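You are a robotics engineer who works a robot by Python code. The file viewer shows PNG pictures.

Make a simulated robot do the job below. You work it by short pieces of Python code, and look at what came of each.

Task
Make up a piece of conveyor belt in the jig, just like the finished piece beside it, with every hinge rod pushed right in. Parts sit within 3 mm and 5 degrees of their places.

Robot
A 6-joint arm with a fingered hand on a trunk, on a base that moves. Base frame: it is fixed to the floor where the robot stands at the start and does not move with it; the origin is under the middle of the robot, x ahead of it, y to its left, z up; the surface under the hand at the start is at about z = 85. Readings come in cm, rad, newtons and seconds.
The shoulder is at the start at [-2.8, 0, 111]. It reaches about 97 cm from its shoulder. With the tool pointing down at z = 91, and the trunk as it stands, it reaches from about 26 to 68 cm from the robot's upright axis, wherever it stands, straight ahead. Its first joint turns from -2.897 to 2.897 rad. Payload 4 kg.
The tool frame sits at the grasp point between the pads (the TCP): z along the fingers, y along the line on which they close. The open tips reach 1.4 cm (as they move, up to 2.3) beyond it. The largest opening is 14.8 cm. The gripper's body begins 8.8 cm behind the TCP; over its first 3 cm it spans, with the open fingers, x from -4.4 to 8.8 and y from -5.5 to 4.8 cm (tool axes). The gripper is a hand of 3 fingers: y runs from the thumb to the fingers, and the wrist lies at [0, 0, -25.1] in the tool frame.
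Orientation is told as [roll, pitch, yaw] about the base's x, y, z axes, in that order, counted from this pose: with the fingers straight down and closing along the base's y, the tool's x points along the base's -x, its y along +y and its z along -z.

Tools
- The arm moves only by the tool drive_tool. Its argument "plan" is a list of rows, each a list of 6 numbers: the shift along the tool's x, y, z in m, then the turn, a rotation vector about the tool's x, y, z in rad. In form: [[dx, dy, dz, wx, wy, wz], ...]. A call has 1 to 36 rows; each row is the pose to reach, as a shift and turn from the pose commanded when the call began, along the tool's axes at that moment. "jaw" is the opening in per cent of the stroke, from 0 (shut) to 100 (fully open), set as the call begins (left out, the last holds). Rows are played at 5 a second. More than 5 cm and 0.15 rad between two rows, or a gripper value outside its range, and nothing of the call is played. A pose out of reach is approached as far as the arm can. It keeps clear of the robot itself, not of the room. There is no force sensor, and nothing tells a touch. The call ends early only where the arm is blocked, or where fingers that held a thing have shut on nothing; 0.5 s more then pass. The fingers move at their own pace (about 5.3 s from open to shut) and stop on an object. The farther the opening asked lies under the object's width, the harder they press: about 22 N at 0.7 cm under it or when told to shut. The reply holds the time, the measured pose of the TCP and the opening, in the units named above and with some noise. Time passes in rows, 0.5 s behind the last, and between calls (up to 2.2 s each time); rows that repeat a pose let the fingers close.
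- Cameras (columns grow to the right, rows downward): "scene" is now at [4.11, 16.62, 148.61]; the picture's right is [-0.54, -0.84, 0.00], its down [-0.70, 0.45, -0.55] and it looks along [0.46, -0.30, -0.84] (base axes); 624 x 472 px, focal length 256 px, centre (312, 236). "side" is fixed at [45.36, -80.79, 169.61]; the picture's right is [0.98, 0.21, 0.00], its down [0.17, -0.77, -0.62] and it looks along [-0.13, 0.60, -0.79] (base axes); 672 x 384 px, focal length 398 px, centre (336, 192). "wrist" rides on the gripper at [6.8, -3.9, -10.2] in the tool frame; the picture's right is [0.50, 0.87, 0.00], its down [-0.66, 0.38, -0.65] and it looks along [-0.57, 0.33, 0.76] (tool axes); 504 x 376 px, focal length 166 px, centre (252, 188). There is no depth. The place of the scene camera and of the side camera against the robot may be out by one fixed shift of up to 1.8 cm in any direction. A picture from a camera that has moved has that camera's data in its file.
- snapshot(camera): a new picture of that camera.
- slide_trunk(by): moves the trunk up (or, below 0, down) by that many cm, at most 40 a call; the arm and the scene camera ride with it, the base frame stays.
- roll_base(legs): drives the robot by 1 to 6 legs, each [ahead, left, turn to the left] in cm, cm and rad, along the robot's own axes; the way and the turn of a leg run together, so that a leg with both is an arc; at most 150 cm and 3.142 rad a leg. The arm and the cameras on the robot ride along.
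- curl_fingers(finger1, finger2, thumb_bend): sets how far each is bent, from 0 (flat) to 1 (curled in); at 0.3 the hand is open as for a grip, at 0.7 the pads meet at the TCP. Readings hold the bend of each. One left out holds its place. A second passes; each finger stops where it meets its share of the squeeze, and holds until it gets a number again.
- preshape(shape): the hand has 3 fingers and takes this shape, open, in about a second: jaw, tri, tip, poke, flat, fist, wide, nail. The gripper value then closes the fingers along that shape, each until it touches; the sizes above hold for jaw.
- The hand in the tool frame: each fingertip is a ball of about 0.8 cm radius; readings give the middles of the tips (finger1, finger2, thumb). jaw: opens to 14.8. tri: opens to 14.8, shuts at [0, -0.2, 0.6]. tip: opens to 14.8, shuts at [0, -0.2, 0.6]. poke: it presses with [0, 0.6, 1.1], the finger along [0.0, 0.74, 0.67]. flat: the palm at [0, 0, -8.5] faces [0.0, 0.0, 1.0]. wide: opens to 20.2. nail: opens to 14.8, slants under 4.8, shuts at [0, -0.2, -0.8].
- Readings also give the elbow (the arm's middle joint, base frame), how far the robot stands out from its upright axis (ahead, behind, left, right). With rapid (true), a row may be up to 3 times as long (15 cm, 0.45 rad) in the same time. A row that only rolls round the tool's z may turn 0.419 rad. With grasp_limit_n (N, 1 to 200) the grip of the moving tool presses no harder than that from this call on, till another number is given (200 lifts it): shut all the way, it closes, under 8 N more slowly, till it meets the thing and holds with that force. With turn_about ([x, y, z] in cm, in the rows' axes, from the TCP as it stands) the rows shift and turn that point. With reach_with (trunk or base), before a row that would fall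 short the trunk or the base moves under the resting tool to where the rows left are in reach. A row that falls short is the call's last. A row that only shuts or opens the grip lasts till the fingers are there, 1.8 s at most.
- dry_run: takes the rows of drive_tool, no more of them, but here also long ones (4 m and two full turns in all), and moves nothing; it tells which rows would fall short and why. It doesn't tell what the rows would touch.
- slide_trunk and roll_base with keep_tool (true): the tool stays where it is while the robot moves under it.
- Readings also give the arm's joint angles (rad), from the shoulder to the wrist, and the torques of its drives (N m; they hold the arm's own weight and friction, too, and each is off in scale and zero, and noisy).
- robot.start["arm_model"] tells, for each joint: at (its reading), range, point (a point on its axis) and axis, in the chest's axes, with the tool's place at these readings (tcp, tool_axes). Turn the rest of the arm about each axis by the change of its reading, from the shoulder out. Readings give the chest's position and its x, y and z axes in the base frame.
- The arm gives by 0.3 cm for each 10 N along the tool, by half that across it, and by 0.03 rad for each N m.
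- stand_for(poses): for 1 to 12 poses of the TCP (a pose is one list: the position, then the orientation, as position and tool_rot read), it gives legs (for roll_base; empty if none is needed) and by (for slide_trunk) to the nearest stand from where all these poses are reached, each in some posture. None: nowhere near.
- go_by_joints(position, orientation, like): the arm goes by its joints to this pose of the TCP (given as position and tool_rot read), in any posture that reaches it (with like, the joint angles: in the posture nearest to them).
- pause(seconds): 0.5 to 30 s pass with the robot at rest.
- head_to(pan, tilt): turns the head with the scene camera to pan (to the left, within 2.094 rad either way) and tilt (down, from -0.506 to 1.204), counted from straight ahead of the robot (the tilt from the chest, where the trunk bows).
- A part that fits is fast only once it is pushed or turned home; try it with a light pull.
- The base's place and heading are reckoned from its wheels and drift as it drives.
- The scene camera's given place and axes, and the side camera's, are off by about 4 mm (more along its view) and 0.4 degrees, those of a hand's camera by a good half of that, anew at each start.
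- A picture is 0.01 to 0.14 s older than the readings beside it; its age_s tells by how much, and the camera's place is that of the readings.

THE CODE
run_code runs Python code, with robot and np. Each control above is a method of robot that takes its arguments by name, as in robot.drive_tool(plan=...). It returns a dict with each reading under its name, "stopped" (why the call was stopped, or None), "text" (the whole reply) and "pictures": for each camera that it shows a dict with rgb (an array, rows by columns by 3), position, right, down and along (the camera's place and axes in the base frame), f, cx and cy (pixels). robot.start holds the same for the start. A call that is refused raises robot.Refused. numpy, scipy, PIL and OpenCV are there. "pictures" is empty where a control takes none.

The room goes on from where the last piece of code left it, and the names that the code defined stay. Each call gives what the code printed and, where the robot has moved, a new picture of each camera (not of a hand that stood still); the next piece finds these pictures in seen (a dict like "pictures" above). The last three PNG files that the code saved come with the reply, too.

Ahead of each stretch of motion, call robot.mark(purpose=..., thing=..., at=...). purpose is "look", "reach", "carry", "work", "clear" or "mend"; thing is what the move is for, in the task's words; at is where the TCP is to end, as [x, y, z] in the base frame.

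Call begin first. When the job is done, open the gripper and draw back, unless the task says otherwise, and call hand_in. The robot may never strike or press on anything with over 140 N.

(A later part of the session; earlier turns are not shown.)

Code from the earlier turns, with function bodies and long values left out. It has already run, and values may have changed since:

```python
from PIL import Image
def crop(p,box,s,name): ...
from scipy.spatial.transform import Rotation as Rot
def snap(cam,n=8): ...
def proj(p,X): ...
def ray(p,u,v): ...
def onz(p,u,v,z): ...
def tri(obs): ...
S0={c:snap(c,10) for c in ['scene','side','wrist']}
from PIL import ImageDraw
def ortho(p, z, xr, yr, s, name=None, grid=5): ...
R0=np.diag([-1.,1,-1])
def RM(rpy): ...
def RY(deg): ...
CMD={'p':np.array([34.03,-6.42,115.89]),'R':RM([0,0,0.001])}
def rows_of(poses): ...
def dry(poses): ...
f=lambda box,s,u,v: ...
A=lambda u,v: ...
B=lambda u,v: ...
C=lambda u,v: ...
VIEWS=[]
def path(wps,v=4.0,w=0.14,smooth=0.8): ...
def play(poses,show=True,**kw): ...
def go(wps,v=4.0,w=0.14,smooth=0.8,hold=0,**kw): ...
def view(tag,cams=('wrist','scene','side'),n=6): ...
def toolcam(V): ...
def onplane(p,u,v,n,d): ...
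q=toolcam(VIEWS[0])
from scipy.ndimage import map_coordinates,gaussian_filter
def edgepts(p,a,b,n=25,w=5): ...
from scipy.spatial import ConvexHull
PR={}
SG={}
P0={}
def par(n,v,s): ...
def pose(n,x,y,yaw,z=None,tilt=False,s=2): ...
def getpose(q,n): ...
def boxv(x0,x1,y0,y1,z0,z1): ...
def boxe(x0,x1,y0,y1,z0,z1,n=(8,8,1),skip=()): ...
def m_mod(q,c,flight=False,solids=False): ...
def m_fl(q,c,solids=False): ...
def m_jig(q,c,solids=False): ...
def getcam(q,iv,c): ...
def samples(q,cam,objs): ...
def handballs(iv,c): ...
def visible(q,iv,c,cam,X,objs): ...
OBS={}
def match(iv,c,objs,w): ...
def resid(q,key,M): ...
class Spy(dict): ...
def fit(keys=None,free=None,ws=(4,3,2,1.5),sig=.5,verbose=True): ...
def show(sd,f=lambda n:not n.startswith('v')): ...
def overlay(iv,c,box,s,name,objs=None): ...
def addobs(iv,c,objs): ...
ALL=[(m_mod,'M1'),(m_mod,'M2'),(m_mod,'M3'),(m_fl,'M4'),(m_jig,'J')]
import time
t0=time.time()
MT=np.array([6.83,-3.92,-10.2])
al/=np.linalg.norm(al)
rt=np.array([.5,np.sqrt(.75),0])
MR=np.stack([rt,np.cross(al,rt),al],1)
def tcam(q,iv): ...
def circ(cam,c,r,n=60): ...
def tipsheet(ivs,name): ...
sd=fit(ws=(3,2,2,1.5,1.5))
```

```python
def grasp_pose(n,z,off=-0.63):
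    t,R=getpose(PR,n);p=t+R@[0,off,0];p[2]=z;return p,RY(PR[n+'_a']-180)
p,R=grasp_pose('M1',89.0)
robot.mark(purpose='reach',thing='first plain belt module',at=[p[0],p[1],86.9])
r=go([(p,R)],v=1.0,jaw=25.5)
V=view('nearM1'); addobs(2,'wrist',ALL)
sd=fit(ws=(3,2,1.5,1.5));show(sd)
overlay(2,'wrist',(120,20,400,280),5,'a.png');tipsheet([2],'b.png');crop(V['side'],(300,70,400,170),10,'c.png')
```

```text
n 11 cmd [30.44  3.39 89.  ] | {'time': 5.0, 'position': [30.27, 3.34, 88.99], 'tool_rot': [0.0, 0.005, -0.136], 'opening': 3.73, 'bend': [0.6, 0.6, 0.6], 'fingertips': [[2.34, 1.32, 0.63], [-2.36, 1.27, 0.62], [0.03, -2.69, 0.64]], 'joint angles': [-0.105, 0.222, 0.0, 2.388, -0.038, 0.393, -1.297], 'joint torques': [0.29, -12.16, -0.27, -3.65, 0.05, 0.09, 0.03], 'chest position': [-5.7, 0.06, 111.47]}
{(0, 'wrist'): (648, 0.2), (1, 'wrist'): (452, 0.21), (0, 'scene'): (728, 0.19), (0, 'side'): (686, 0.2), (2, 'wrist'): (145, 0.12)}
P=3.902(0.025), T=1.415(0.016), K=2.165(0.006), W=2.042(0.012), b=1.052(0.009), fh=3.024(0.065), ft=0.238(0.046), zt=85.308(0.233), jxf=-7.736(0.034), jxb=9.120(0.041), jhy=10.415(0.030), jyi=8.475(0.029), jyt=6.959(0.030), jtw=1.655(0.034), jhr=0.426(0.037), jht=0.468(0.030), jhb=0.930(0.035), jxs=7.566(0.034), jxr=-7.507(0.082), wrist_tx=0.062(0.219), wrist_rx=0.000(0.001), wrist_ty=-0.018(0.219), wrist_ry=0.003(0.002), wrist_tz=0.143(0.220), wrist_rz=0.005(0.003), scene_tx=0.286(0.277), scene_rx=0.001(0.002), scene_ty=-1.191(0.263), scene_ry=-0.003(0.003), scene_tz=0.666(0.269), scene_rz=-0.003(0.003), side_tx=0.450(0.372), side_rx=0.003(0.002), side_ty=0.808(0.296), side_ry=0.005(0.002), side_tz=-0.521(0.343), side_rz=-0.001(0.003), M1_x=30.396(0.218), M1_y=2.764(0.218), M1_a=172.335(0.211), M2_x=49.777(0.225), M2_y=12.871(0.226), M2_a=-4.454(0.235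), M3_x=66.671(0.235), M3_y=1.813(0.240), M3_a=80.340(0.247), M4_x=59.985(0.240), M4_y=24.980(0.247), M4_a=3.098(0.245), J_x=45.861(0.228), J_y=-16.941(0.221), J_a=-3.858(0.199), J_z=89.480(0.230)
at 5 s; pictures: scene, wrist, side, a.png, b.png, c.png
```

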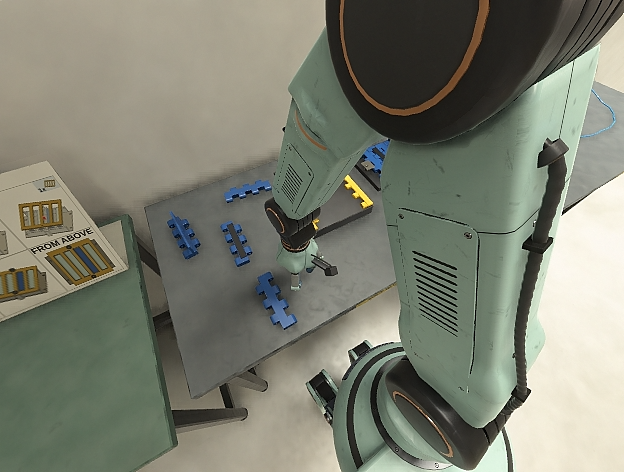

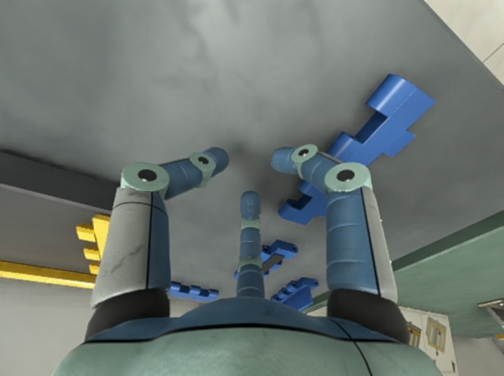

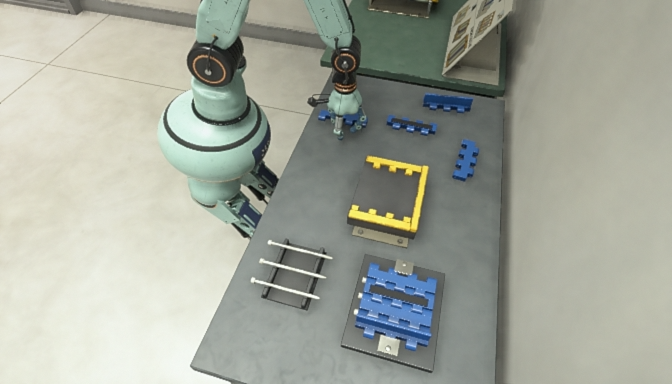

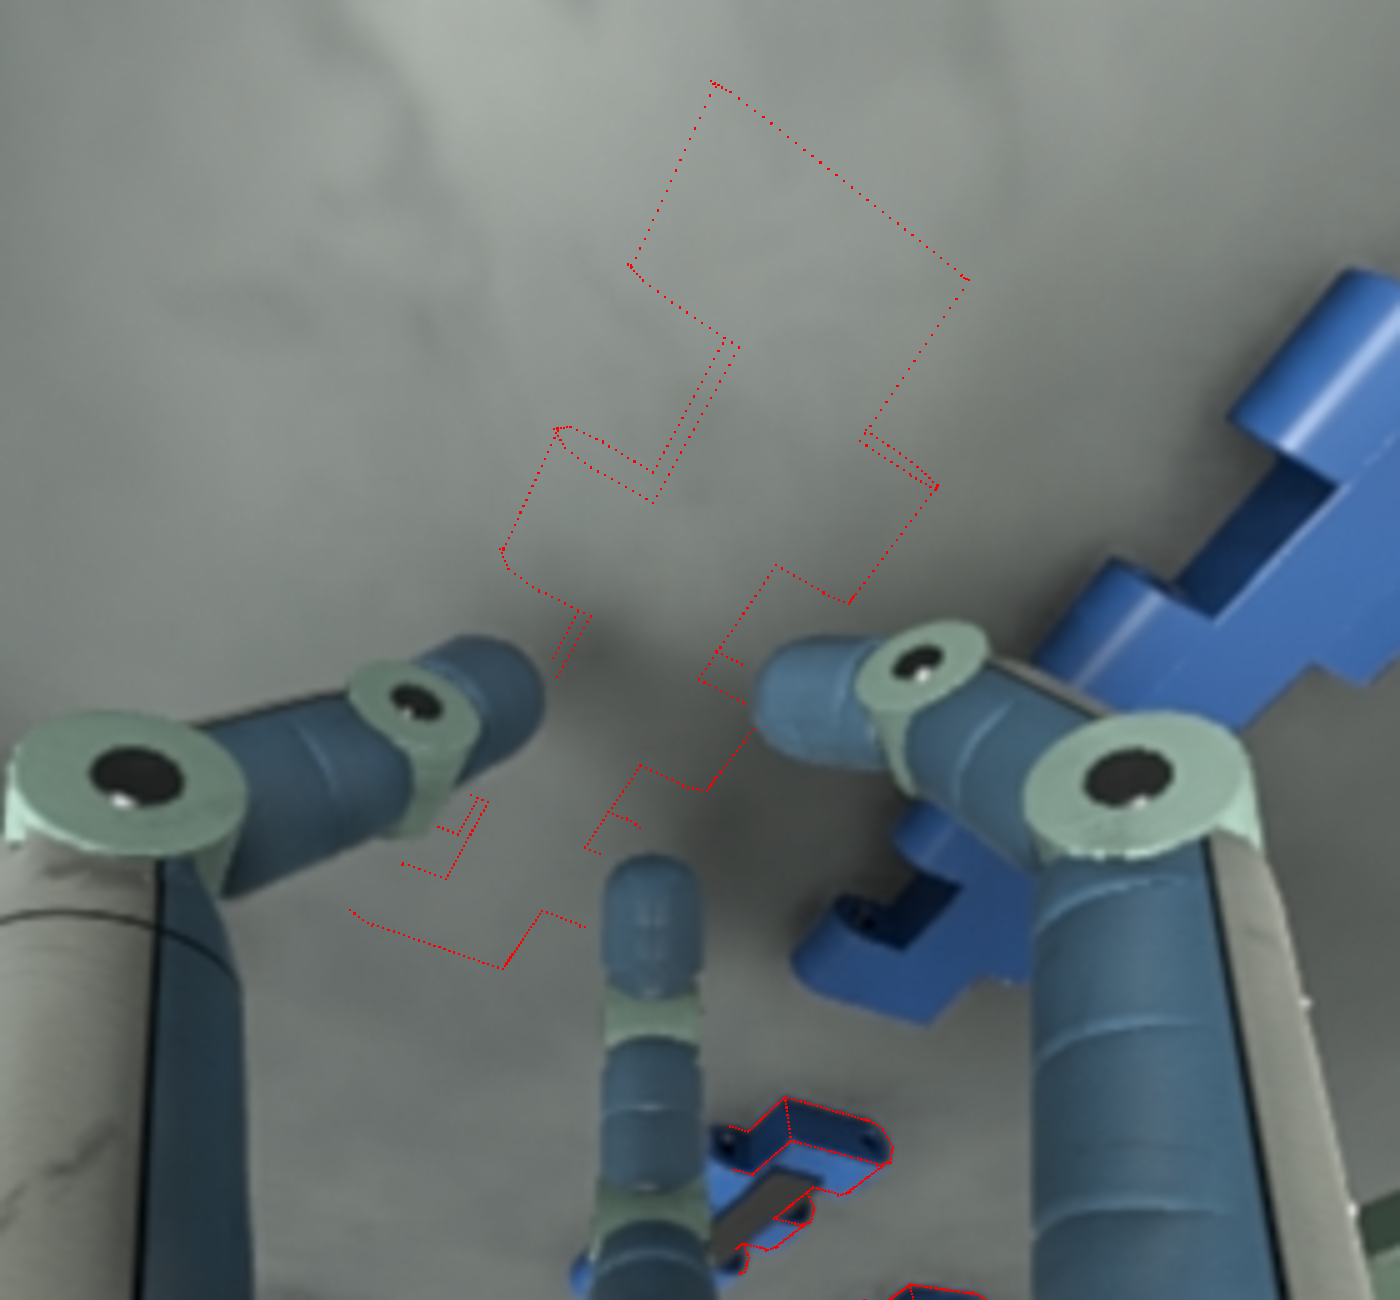

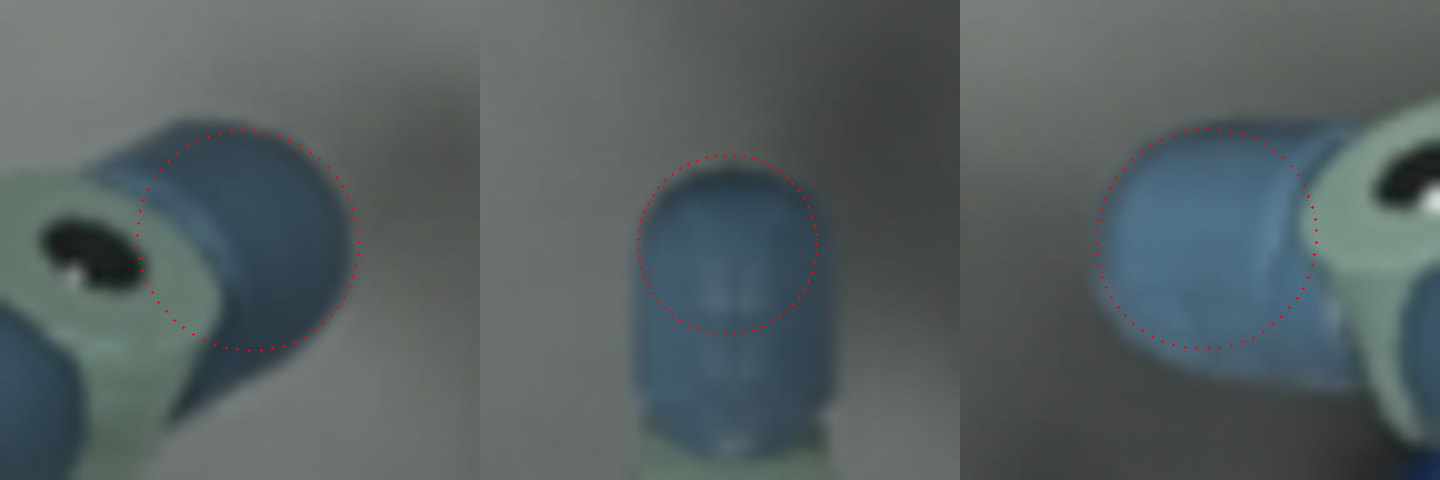

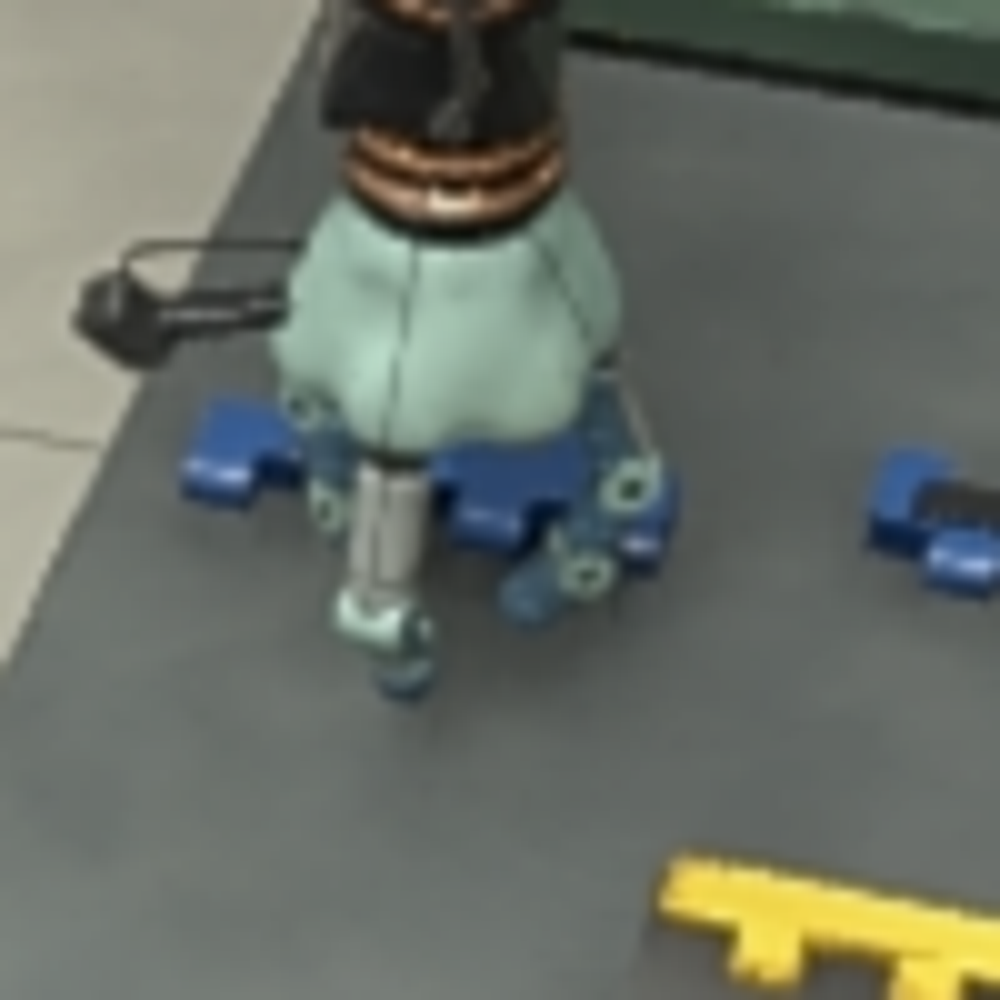

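```python
cam=getcam(PR,2,'scene');print(onz(cam,277,301,86.7))
cw=getcam(PR,2,'wrist');a=onz(cw,436,101,86.72);b_=onz(cw,120+930/5,20+1025/5,86.72);print(a,b_,np.linalg.norm(a-b_))
ang=np.degrees(np.arctan2(*(a-b_)[1::-1]));c=(a+b_)/2+Rot.from_euler('z',ang,degrees=True).apply([0,1.05,0]);print(c,ang)
pose('M1b',c[0],c[1],ang)
ALL2=[(m_mod,'M1b')]+ALL[1:];addobs(2,'wrist',ALL2);addobs(2,'scene',ALL2[:4])
sd=fit(keys=[(2,'wrist'),(2,'scene')],free=lambda n:n.startswith('M1b'),ws=(4,3,2));show(sd)
sd=fit(ws=(2,1.5,1.5));show(sd)
overlay(2,'wrist',(160,40,460,310),4.5,'a.png')
d=np.abs(V['scene']['rgb'].astype(int)-S0['scene']['rgb']).clip(0,80)*3;d2=np.abs(V['side']['rgb'].astype(int)-S0['side']['rgb']).clip(0,80)*3
crop(np.hstack([d[100:400,130:530],d2[70:370,180:520]]).astype(np.uint8),(0,0,740,300),2,'b.png')
```

```text
[27.86367699 11.52296317 86.7       ]
[21.14378133 13.44390694 86.72      ] [36.16579462 13.04088688 86.72      ] 15.027418553969175
[28.62662805 12.19277459 86.72      ] 178.46320126250944
{(2, 'wrist'): (212, 0.2), (2, 'scene'): (476, 0.1)}
M1b_x=28.643(0.006), M1b_y=12.156(0.009), M1b_a=178.263(0.099)
{(0, 'wrist'): (647, 0.2), (1, 'wrist'): (452, 0.2), (0, 'scene'): (728, 0.2), (0, 'side'): (686, 0.2), (2, 'wrist'): (211, 0.2), (2, 'scene'): (474, 0.1)}
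P=3.893(0.022), T=1.424(0.014), K=2.163(0.006), W=2.042(0.010), b=1.044(0.007), fh=3.037(0.059), ft=0.249(0.037), zt=85.346(0.230), jxf=-7.731(0.034), jxb=9.103(0.041), jhy=10.403(0.028), jyi=8.450(0.028), jyt=6.949(0.029), jtw=1.654(0.034), jhr=0.425(0.037), jht=0.470(0.030), jhb=0.945(0.037), jxs=7.558(0.034), jxr=-7.494(0.081), wrist_tx=0.072(0.216), wrist_rx=-0.001(0.001), wrist_ty=-0.003(0.218), wrist_ry=0.003(0.002), wrist_tz=0.160(0.219), wrist_rz=0.005(0.003), scene_tx=0.266(0.266), scene_rx=0.001(0.002), scene_ty=-1.222(0.251), scene_ry=-0.004(0.003), scene_tz=0.698(0.265), scene_rz=-0.004(0.003), side_tx=0.463(0.369), side_rx=0.003(0.002), side_ty=0.748(0.291), side_ry=0.005(0.002), side_tz=-0.399(0.335), side_rz=-0.001(0.003), M1_x=30.407(0.216), M1_y=2.783(0.215), M1_a=172.342(0.208), M2_x=49.765(0.221), M2_y=12.889(0.223), M2_a=-4.396(0.220), M3_x=66.646(0.231), M3_y=1.845(0.235), M3_a=80.311(0.241), M4_x=59.964(0.234), M4_y=24.982(0.243), M4_a=3.097(0.224), J_x=45.861(0.226), J_y=-16.894(0.216), J_a=-3.842(0.196), J_z=89.513(0.229), M1b_x=28.668(0.219), M1b_y=12.142(0.219), M1b_a=178.341(0.218)
at 5 s; pictures: a.png, b.png
```

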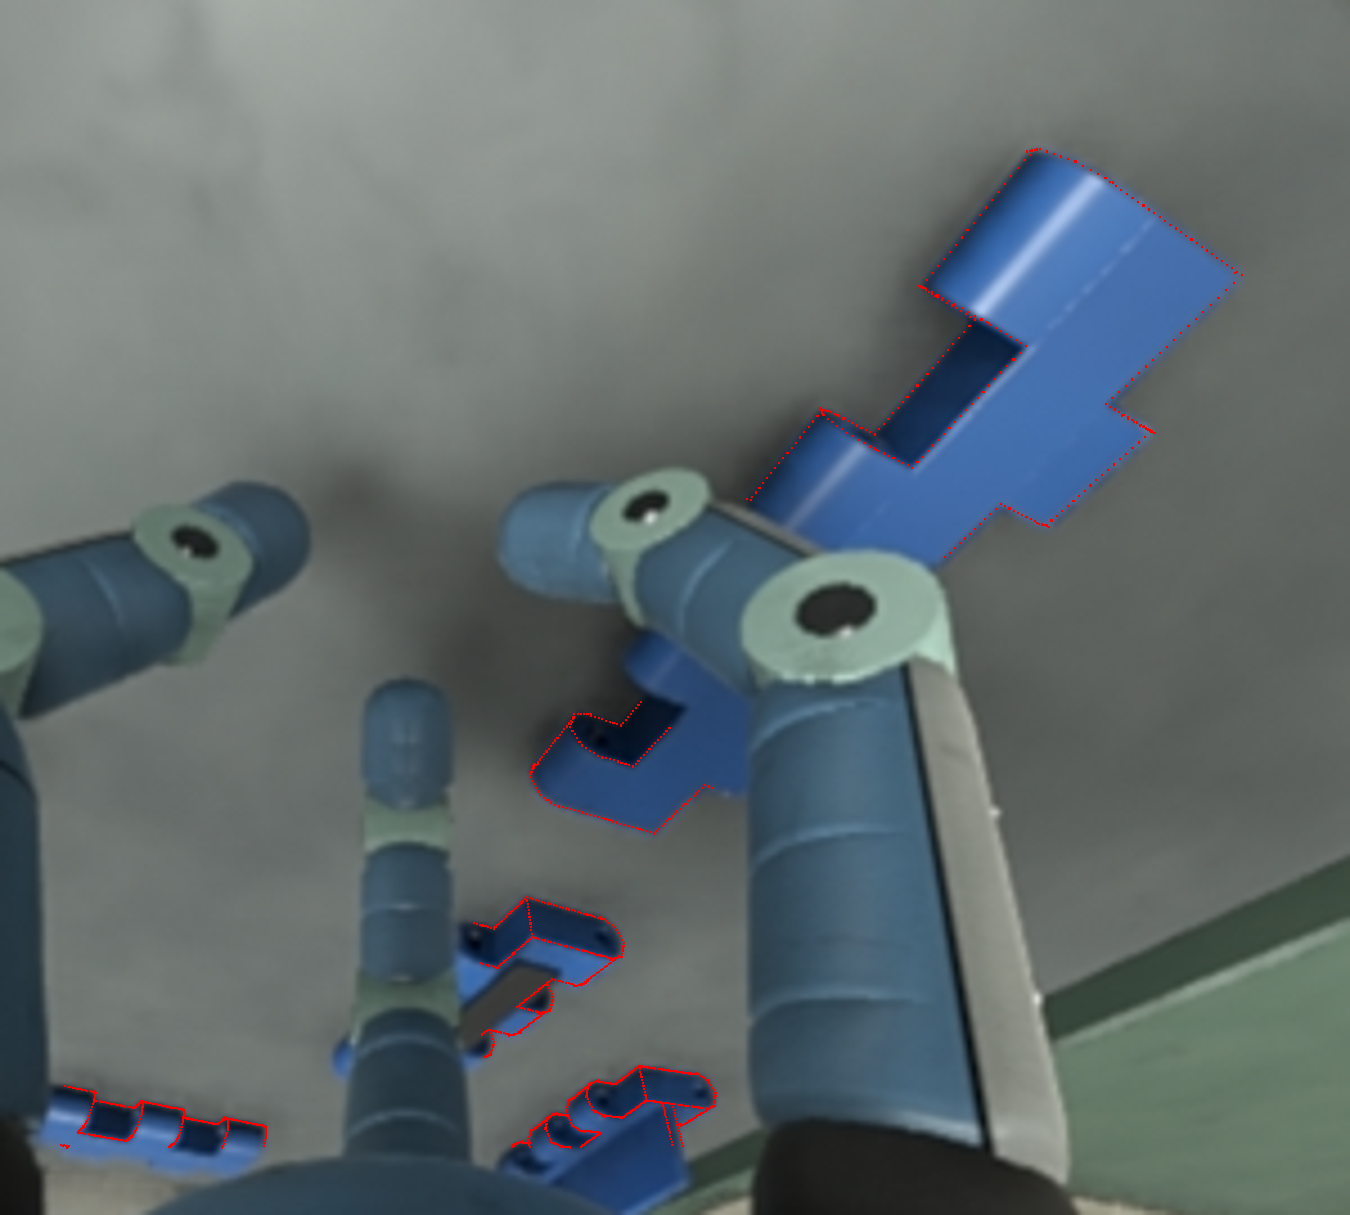

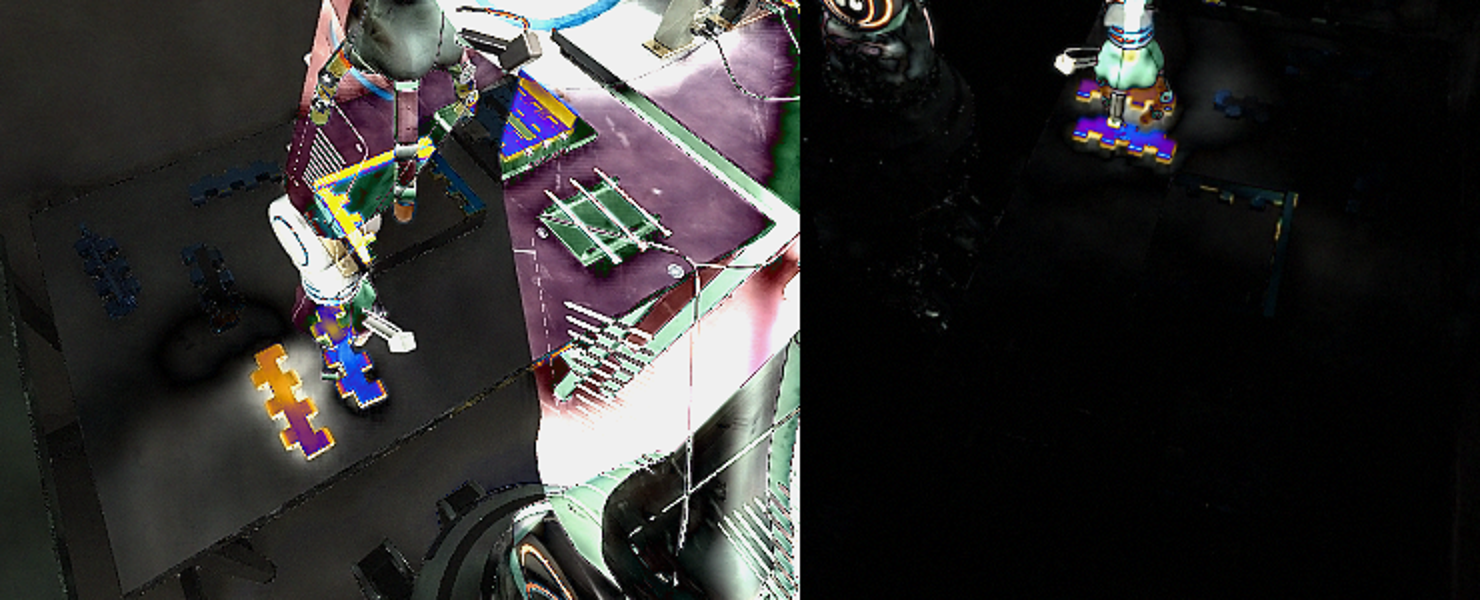

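```python
def toolpose(iv):
    """best estimate of the TCP pose from the fitted wrist camera"""
    c=getcam(PR,iv,'wrist');t=tcam(PR,iv);Rw=np.stack([c['right'],c['down'],c['along']],1);Rt=np.stack([t['right'],t['down'],t['along']],1)
    R=Rot.from_matrix(Rw@Rt.T).as_matrix();return c['position']-R@t['position'],R
def tips_in(iv,n):
    p,R=toolpose(iv);t,Rm=getpose(PR,n);return ((np.array(VIEWS[iv]['r']['fingertips'])@R.T+p-t)@Rm).round(2)
def eul(R):return np.degrees(Rot.from_matrix(R@R0).as_euler('xyz')).round(2)
p,R=grasp_pose('M1b',88.7)
robot.mark(purpose='reach',thing='first plain belt module',at=[p[0],p[1],86.9])
r=go([([30.0,5.5,90.6],RY(-6.5)),(p+[0,-1.0,1.8],R),(p,R,1.0)],v=2.0)
V=view('nearM1b');iv=len(VIEWS)-1; addobs(iv,'wrist',ALL2)
sd=fit(keys=[(iv,'wrist')],free=lambda n:n.startswith('v'),ws=(3,2,1.5));show(sd,lambda n:True)
print(toolpose(iv)[0],eul(toolpose(iv)[1]),tips_in(iv,'M1b'))
overlay(iv,'wrist',(120,20,400,280),5,'a.png')
```

```text
n 10 cmd [28.69 12.77 88.7 ] | {'time': 7.3, 'position': [28.66, 12.89, 88.69], 'tool_rot': [0.0, 0.004, -0.035], 'opening': 3.73, 'bend': [0.6, 0.6, 0.6], 'fingertips': [[2.34, 1.32, 0.63], [-2.36, 1.27, 0.62], [0.03, -2.69, 0.64]], 'joint angles': [-0.394, 0.248, 0.0, 2.372, -0.141, 0.393, -1.014], 'joint torques': [-0.27, -12.08, -0.16, -3.96, 0.07, 0.0, -0.04], 'chest position': [-5.7, 0.06, 111.47]}
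{(3, 'wrist'): (175, 0.28)}
v3wrist_tx=0.085(0.011), v3wrist_rx=-0.001(0.001), v3wrist_ty=-0.032(0.015), v3wrist_ry=-0.001(0.001), v3wrist_tz=0.072(0.020), v3wrist_rz=0.001(0.001)
[28.69696756 12.86143313 88.76058395] [ 0.09  0.07 -2.02] [[ 2.32 -2.06  2.79]
 [-2.38 -1.98  2.79]
 [ 0.04  1.97  2.77]]
at 7 s; pictures: scene, wrist, side, a.png
```

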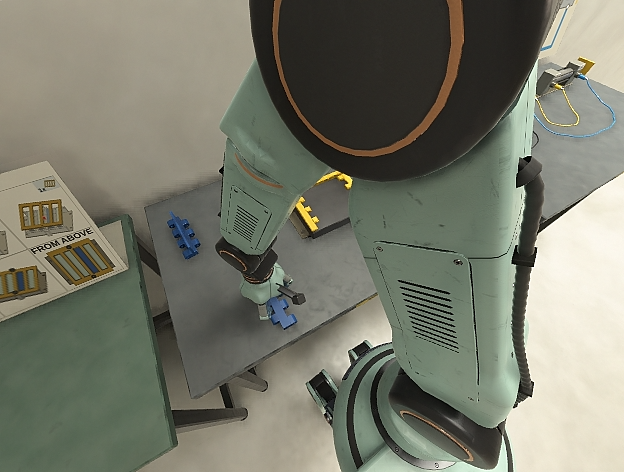

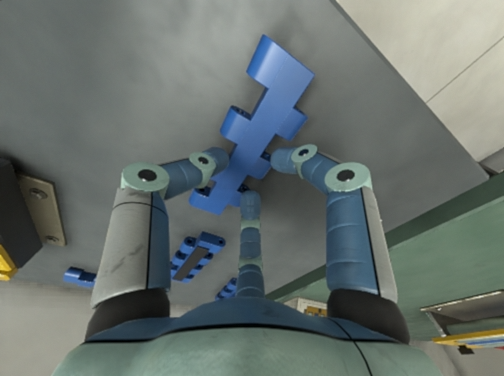

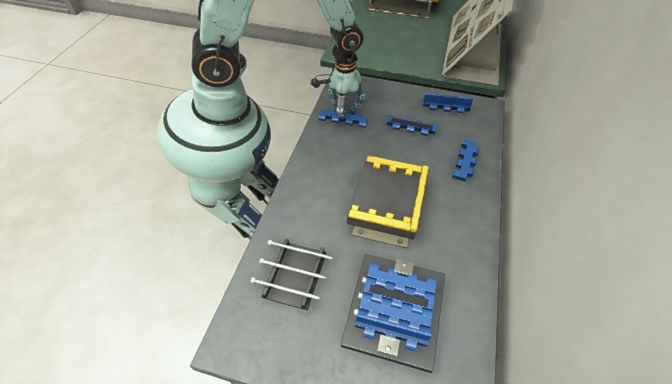

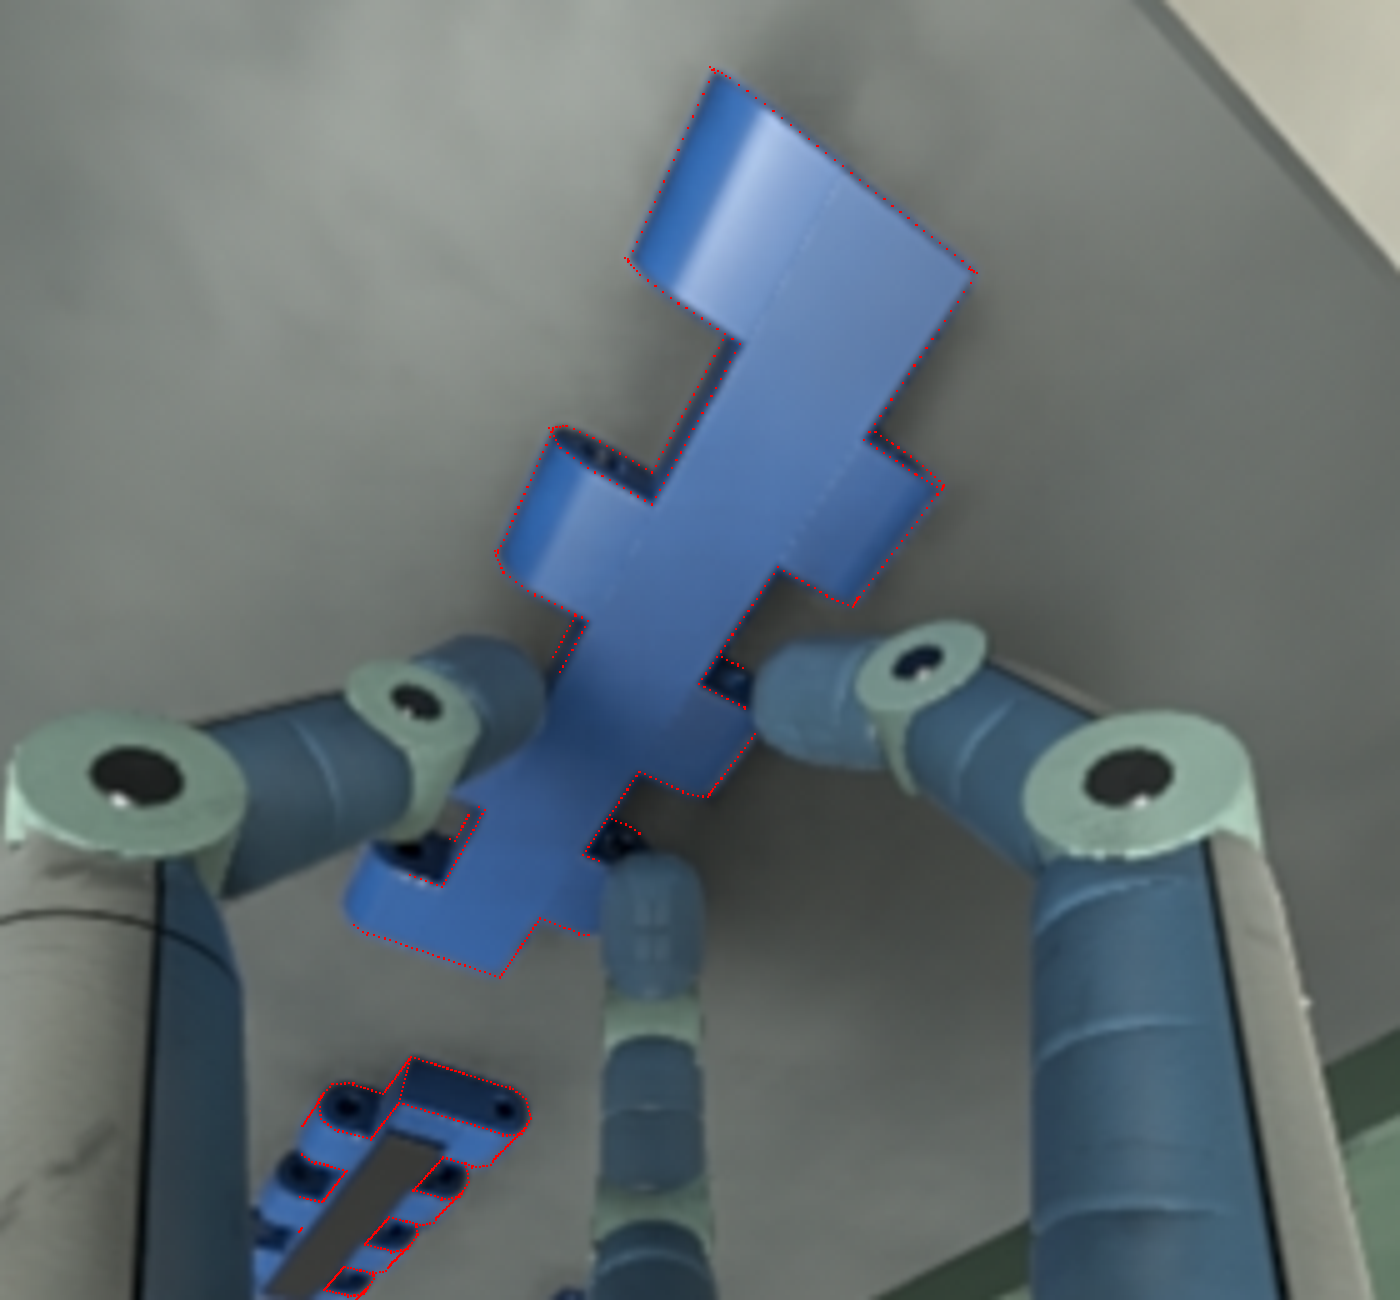

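```python
p,R=grasp_pose('M1b',86.85)
r=go([(p,R)],v=0.7,smooth=.6)
r=play([(p,R)]*2,jaw=0,grasp_limit_n=12)
V=view('gripM1');iv=len(VIEWS)-1
def newpose(n,src,**kw):pose(n,PR[src+'_x'],PR[src+'_y'],PR[src+'_a'],**kw)
newpose('M1g','M1b',z=PR['zt'],tilt=True);addobs(iv,'wrist',[(m_mod,'M1g')]+ALL[1:])
sd=fit(keys=[(iv,'wrist')],free=lambda n:n.startswith(('v','M1g')),ws=(3,2,1.5));show(sd)
print(toolpose(iv)[0],eul(toolpose(iv)[1]),tips_in(iv,'M1g'))
overlay(iv,'wrist',(120,0,400,260),5,'a.png')
```

```text
n 5 cmd [28.69 12.77 86.85] | {'time': 8.8, 'position': [28.73, 12.77, 86.89], 'tool_rot': [0.002, 0.002, -0.035], 'opening': 3.73, 'bend': [0.61, 0.61, 0.6], 'fingertips': [[2.2, 1.38, 0.57], [-2.15, 1.41, 0.51], [0.03, -2.69, 0.64]], 'joint angles': [-0.391, 0.298, 0.0, 2.377, -0.157, 0.333, -1.0], 'joint torques': [0.08, -11.35, -0.15, -2.78, -0.02, 0.01, 0.01], 'chest position': [-5.72, 0.06, 111.47]}
n 2 cmd [28.69 12.77 86.85] | {'time': 10.1, 'position': [28.59, 12.89, 86.77], 'tool_rot': [0.0, 0.004, -0.035], 'opening': 2.66, 'bend': [0.64, 0.65, 0.62], 'fingertips': [[1.58, 1.05, 0.56], [-1.59, 0.94, 0.6], [-0.07, -2.31, 0.65]], 'joint angles': [-0.391, 0.304, 0.0, 2.377, -0.162, 0.332, -0.995], 'joint torques': [-0.29, -12.6, -0.12, -3.7, 0.06, 0.09, 0.0], 'chest position': [-5.7, 0.06, 111.47]}
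{(4, 'wrist'): (133, 0.31)}
M1g_x=28.613(0.033), M1g_y=12.176(0.026), M1g_a=176.859(0.122), M1g_z=85.416(0.031), M1g_r=-0.378(0.568), M1g_p=0.468(0.202)
[28.62815055 12.8454695  86.86424718] [ 0.14  0.12 -2.06] [[ 1.62 -1.7   0.9 ]
 [-1.56 -1.65  0.82]
 [-0.1   1.63  0.8 ]]
at 10 s; pictures: scene, wrist, side, a.png
```

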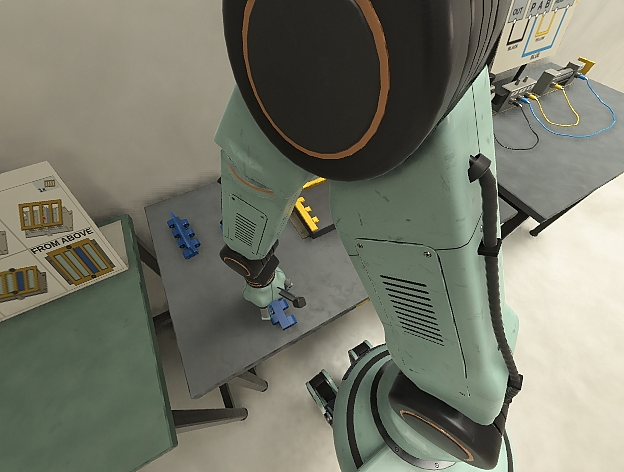

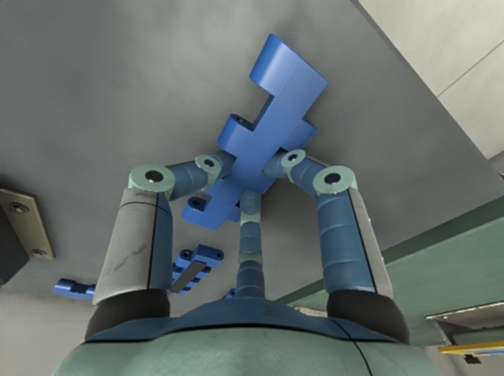

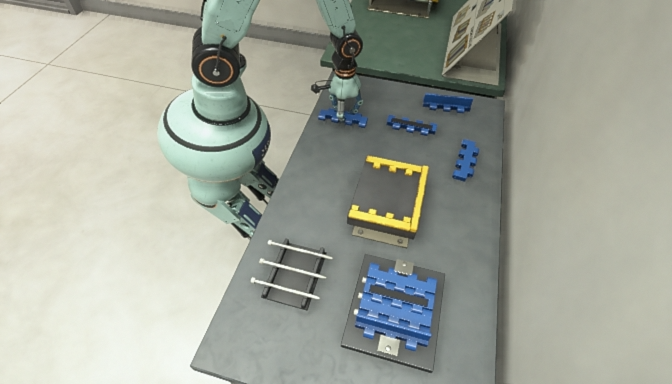

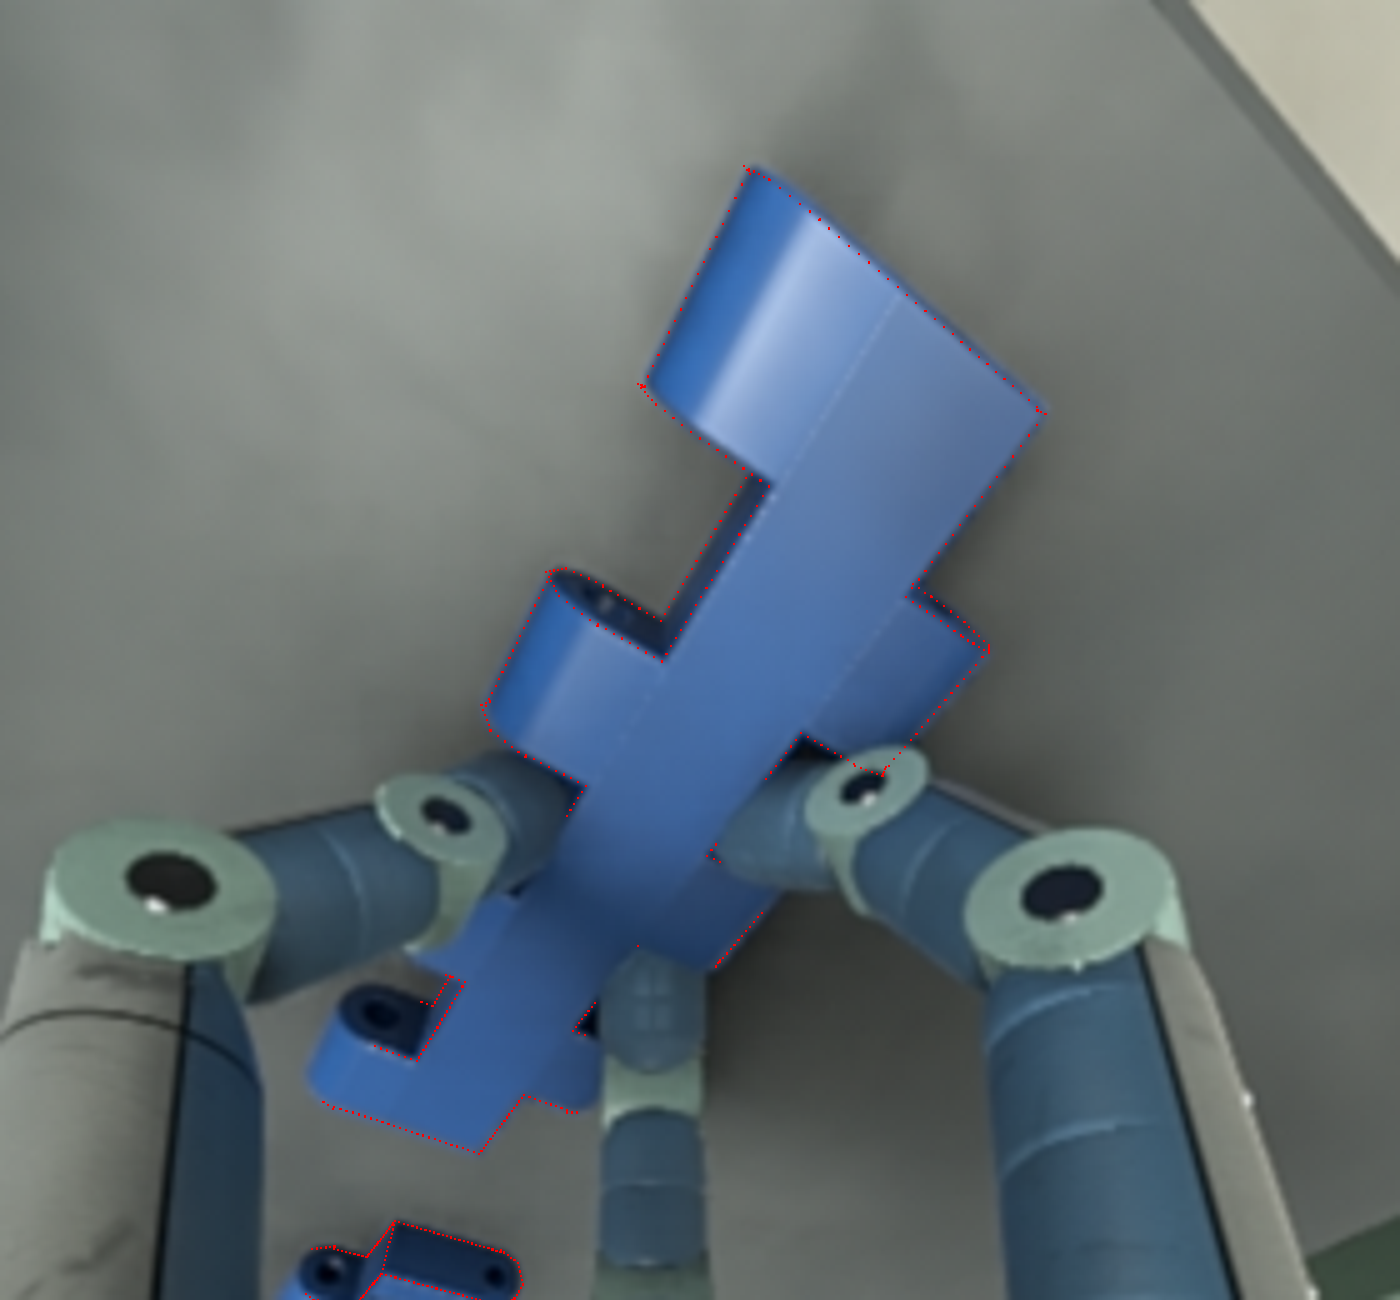

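```python
def Jp(x,y,z):
    t,R=getpose(PR,'J');return t+R@[x,y,z]
Rj=RY(PR['J_a']-180)
pe=Jp(0,5.7-.65,4.3)
robot.mark(purpose='carry',thing='first plain belt module',at=list(Jp(0,5.05,2.2)))
p=CMD['p'].copy()
r=go([(p+[0,0,3],CMD['R'],1.5),([37,3,97],RY(-93)),(pe+[0,0,2.0],Rj),(pe,Rj,1.2)],v=3,w=.145)
V=view('overJ1');iv=len(VIEWS)-1
def carry_pose(n,src,iv_src,iv):
    p0,Ra=toolpose(iv_src);p1,Rb=toolpose(iv);t,Rm=getpose(PR,src);t=p1+Rb@Ra.T@(t-p0);e=Rot.from_matrix(Rb@Ra.T@Rm).as_euler('xyz',degrees=True)
    pose(n,t[0],t[1],e[2],z=t[2],tilt=True);PR[n+'_r']=P0[n+'_r']=e[0];PR[n+'_p']=P0[n+'_p']=e[1]
carry_pose('M1h','M1g',iv-1,iv);addobs(iv,'wrist',[(m_mod,'M1h')]+ALL[1:])
overlay(iv,'wrist',(0,0,504,330),3,'a.png')
```

```text
n 28 cmd [ 46.2  -11.86  93.81] | {'time': 16.0, 'position': [46.24, -11.81, 93.73], 'tool_rot': [-0.001, 0.001, 3.077], 'opening': 2.65, 'bend': [0.64, 0.65, 0.62], 'fingertips': [[1.6, 0.88, 0.63], [-1.52, 0.96, 0.45], [-0.07, -2.31, 0.65]], 'joint angles': [0.244, 0.424, 0.0, 1.791, 0.052, 0.785, 1.356], 'joint torques': [1.31, -17.66, -0.16, -6.43, 0.08, -0.03, -0.04], 'chest position': [-5.7, 0.06, 111.47]}
at 16 s; pictures: scene, wrist, side, a.png
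```

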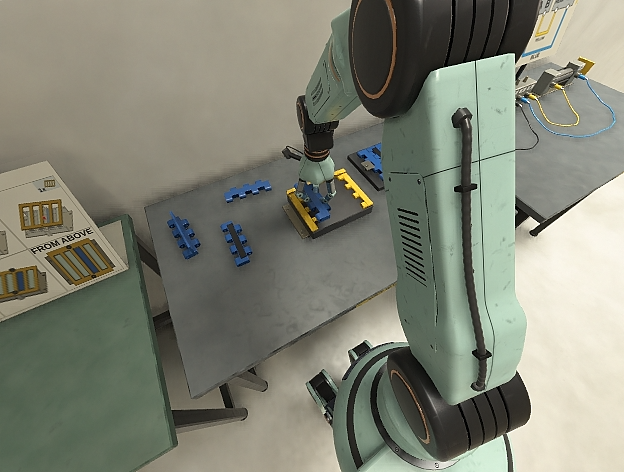

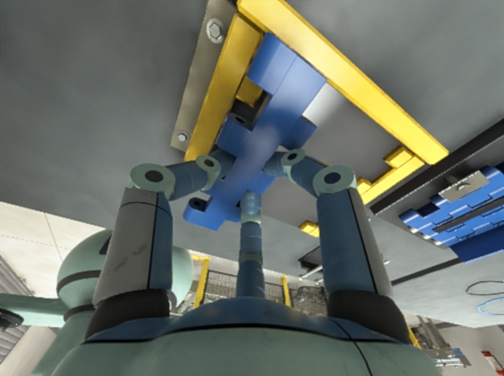

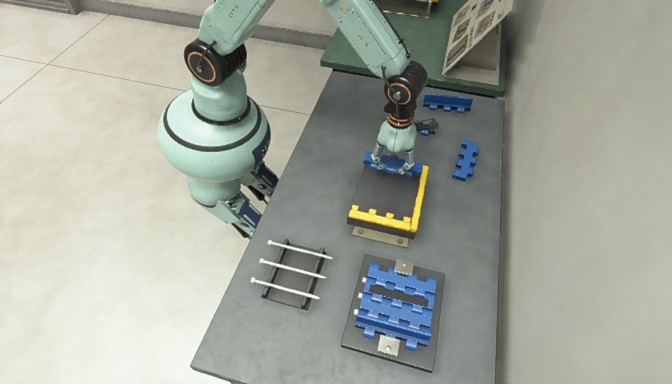

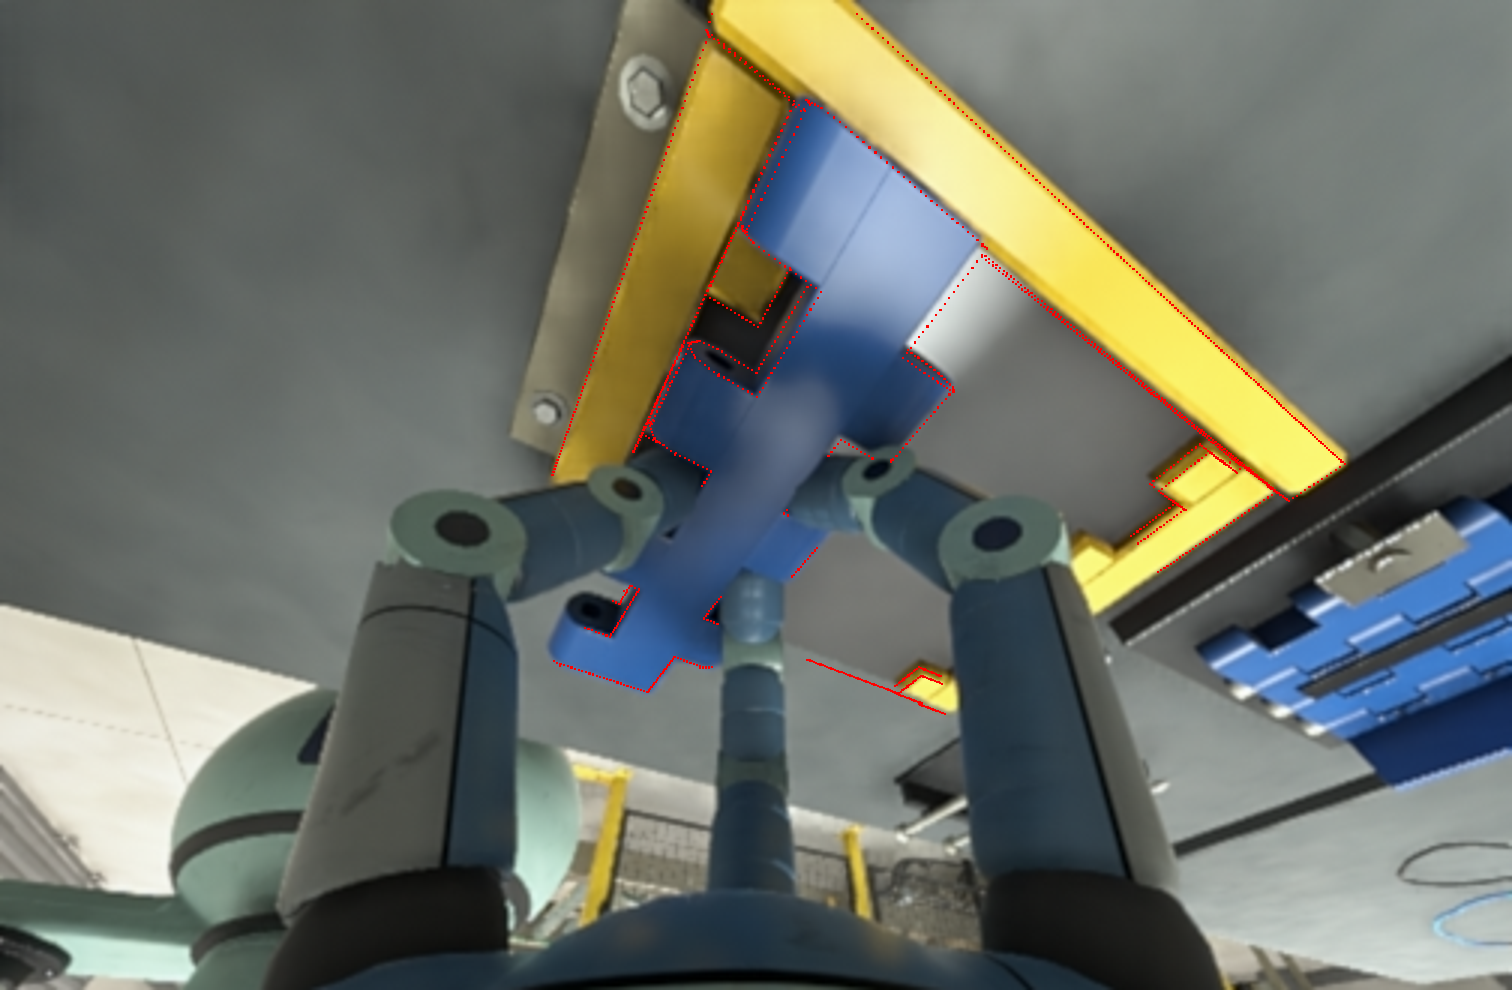

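```python
def chbox(x0,x1,y0,y1,h,c,n,skip=(),cy1=None):
    s=np.sign(y1-y0);cy1=c if cy1 is None else cy1;E=[];Vv=[]
    for z,i,j in((0,0,0),(h,c,cy1)):
        a0,a1,b0,b1=x0+i,x1-i,y0+s*i,y1-s*j
        E.append(([a0,b0,z],[a1,b0,z],n[0]))
        if not skip:E.append(([a0,b1,z],[a1,b1,z],n[0]))
        for x in(a0,a1):E.append(([x,b0,z],[x,b1,z],n[1]))
        Vv+=[[x,y,z] for x in(a0,a1) for y in(b0,b1)]
    Vv+=[[x,y,h-c] for x in(x0,x1) for y in(y0,y1)]
    return E,np.array(Vv)
def m_jig(q,c,solids=False):
    hy=q['jhy'];B=(q['jxf'],q['jxb'],-hy,hy,q['zt']-q['J_z'],0);E=[a for a in boxe(*B,n=(10,14,2)) if a[0][0]==a[1][0]==q['jxf']];S=[boxv(*B)]
    L=[((q['jxs'],q['jxb'],-hy,hy,q['jhb'],q['jc'],(1,14)),{})]
    for s in(1,-1):L.append(((q['jxr'],q['jxs'],s*q['jyi'],s*hy,q['jhr'],q['jc'],(14,2)),{}))
    for k in range(-3,4):
        s=-1 if k%2 else 1;L.append(((k*q['K']-q['jtw']/2,k*q['K']+q['jtw']/2,s*q['jyt'],s*q['jyi'],q['jhr'],q['jc'],(3,3)),{'skip':1}))
    for a,kw in L:
        e,v=chbox(*a,**kw);E+=e;S.append(v)
        x0,x1,y0,y1,h,cc,n=a;z=h-cc
        # lower chamfer edges count only where they form the outline; else they are hidden inside
        for x,sg in((x0,-1),(x1,1)):xx=x if (c[0]-x)*sg<0 else (x0+x1)/2;E.append(([xx,y0,z],[xx,y1,z],n[1]))
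        for y,sg in((y0,-np.sign(y1-y0)),(y1,np.sign(y1-y0)))[:1 if kw else 2]:yy=y if (c[1]-y)*sg<0 else (y0+y1)/2;E.append(([x0,yy,z],[x1,yy,z],n[0]))
    return (E,S) if solids else E
for k in OBS:OBS[k]=[(m_jig,n) if n=='J' else (f,n) for f,n in OBS[k]]
ALL[4]=(m_jig,'J')
par('jc',.17,.05);par('jhr',.8,.15);par('jhb',1.25,.2);PR.update(J_z=89.33,jtw=1.8,jyt=6.85,jhy=10.45,jxf=-7.8)
addobs(iv,'side',[(m_mod,'M1h'),(m_jig,'J')]);addobs(iv,'scene',[(m_mod,'M1h')]+ALL[1:])
sd=fit(keys=[(iv,'wrist')],free=lambda n:n.startswith('M1h'),ws=(3,2),verbose=False)
sd=fit(ws=(3,2,2,1.5,1.5));show(sd);show(sd,lambda n:n.startswith('v') and 'wrist_t' in n)
overlay(iv,'wrist',(160,0,460,260),5,'a.png');overlay(1,'wrist',(0,70,220,250),6,'b.png');crop(V['wrist'],(170,0,350,180),7,'c.png')
```

```text
{(0, 'wrist'): (723, 0.2), (1, 'wrist'): (477, 0.2), (0, 'scene'): (883, 0.2), (0, 'side'): (799, 0.2), (2, 'wrist'): (216, 0.19), (2, 'scene'): (474, 0.1), (3, 'wrist'): (178, 0.29), (4, 'wrist'): (134, 0.3), (5, 'wrist'): (231, 0.19), (5, 'side'): (286, 0.3), (5, 'scene'): (776, 0.2)}
P=3.909(0.017), T=1.436(0.012), K=2.171(0.004), W=2.043(0.007), b=1.040(0.005), fh=3.067(0.056), ft=0.252(0.033), zt=85.241(0.215), jxf=-7.756(0.022), jxb=9.037(0.020), jhy=10.436(0.020), jyi=8.616(0.018), jyt=6.986(0.018), jtw=1.612(0.017), jhr=0.792(0.016), jhb=1.364(0.026), jxs=7.670(0.018), jxr=-7.405(0.047), wrist_tx=0.064(0.042), wrist_rx=-0.000(0.001), wrist_ty=-0.019(0.142), wrist_ry=0.005(0.002), wrist_tz=0.105(0.162), wrist_rz=0.003(0.002), scene_tx=0.409(0.134), scene_rx=-0.001(0.002), scene_ty=-1.304(0.162), scene_ry=-0.005(0.002), scene_tz=0.481(0.207), scene_rz=-0.006(0.002), side_tx=0.839(0.218), side_rx=0.005(0.001), side_ty=1.123(0.192), side_ry=0.002(0.002), side_tz=-0.552(0.261), side_rz=-0.004(0.002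), M1_x=30.340(0.034), M1_y=2.793(0.035), M1_a=172.525(0.168), M2_x=49.727(0.053), M2_y=13.002(0.049), M2_a=-4.211(0.164), M3_x=66.685(0.063), M3_y=1.971(0.076), M3_a=80.487(0.199), M4_x=59.925(0.086), M4_y=25.169(0.081), M4_a=3.253(0.177), J_x=45.939(0.043), J_y=-16.893(0.038), J_a=-3.496(0.144), J_z=89.114(0.214), M1b_x=28.576(0.048), M1b_y=12.194(0.044), M1b_a=178.504(0.161), M1g_x=28.507(0.052), M1g_y=12.213(0.045), M1g_a=177.035(0.182), M1g_z=85.369(0.216), M1g_r=-0.912(0.553), M1g_p=0.379(0.192), M1h_x=46.253(0.035), M1h_y=-11.029(0.035), M1h_a=-3.686(0.170), M1h_z=92.314(0.214), M1h_r=-0.299(0.463), M1h_p=0.593(0.161), jc=-0.004(0.006)
v0wrist_tx=-0.008(0.033), v0wrist_ty=0.033(0.033), v0wrist_tz=0.023(0.035), v1wrist_tx=-0.020(0.026), v1wrist_ty=-0.014(0.027), v1wrist_tz=-0.020(0.025), v2wrist_tx=-0.019(0.025), v2wrist_ty=0.004(0.027), v2wrist_tz=-0.073(0.025), v3wrist_tx=0.028(0.030), v3wrist_ty=0.006(0.028), v3wrist_tz=0.017(0.026), v4wrist_tx=0.017(0.036), v4wrist_ty=-0.026(0.031), v4wrist_tz=0.030(0.032), v5wrist_tx=-0.000(0.040), v5wrist_ty=-0.002(0.040), v5wrist_tz=0.020(0.027)
at 16 s; pictures: a.png, b.png, c.png
```

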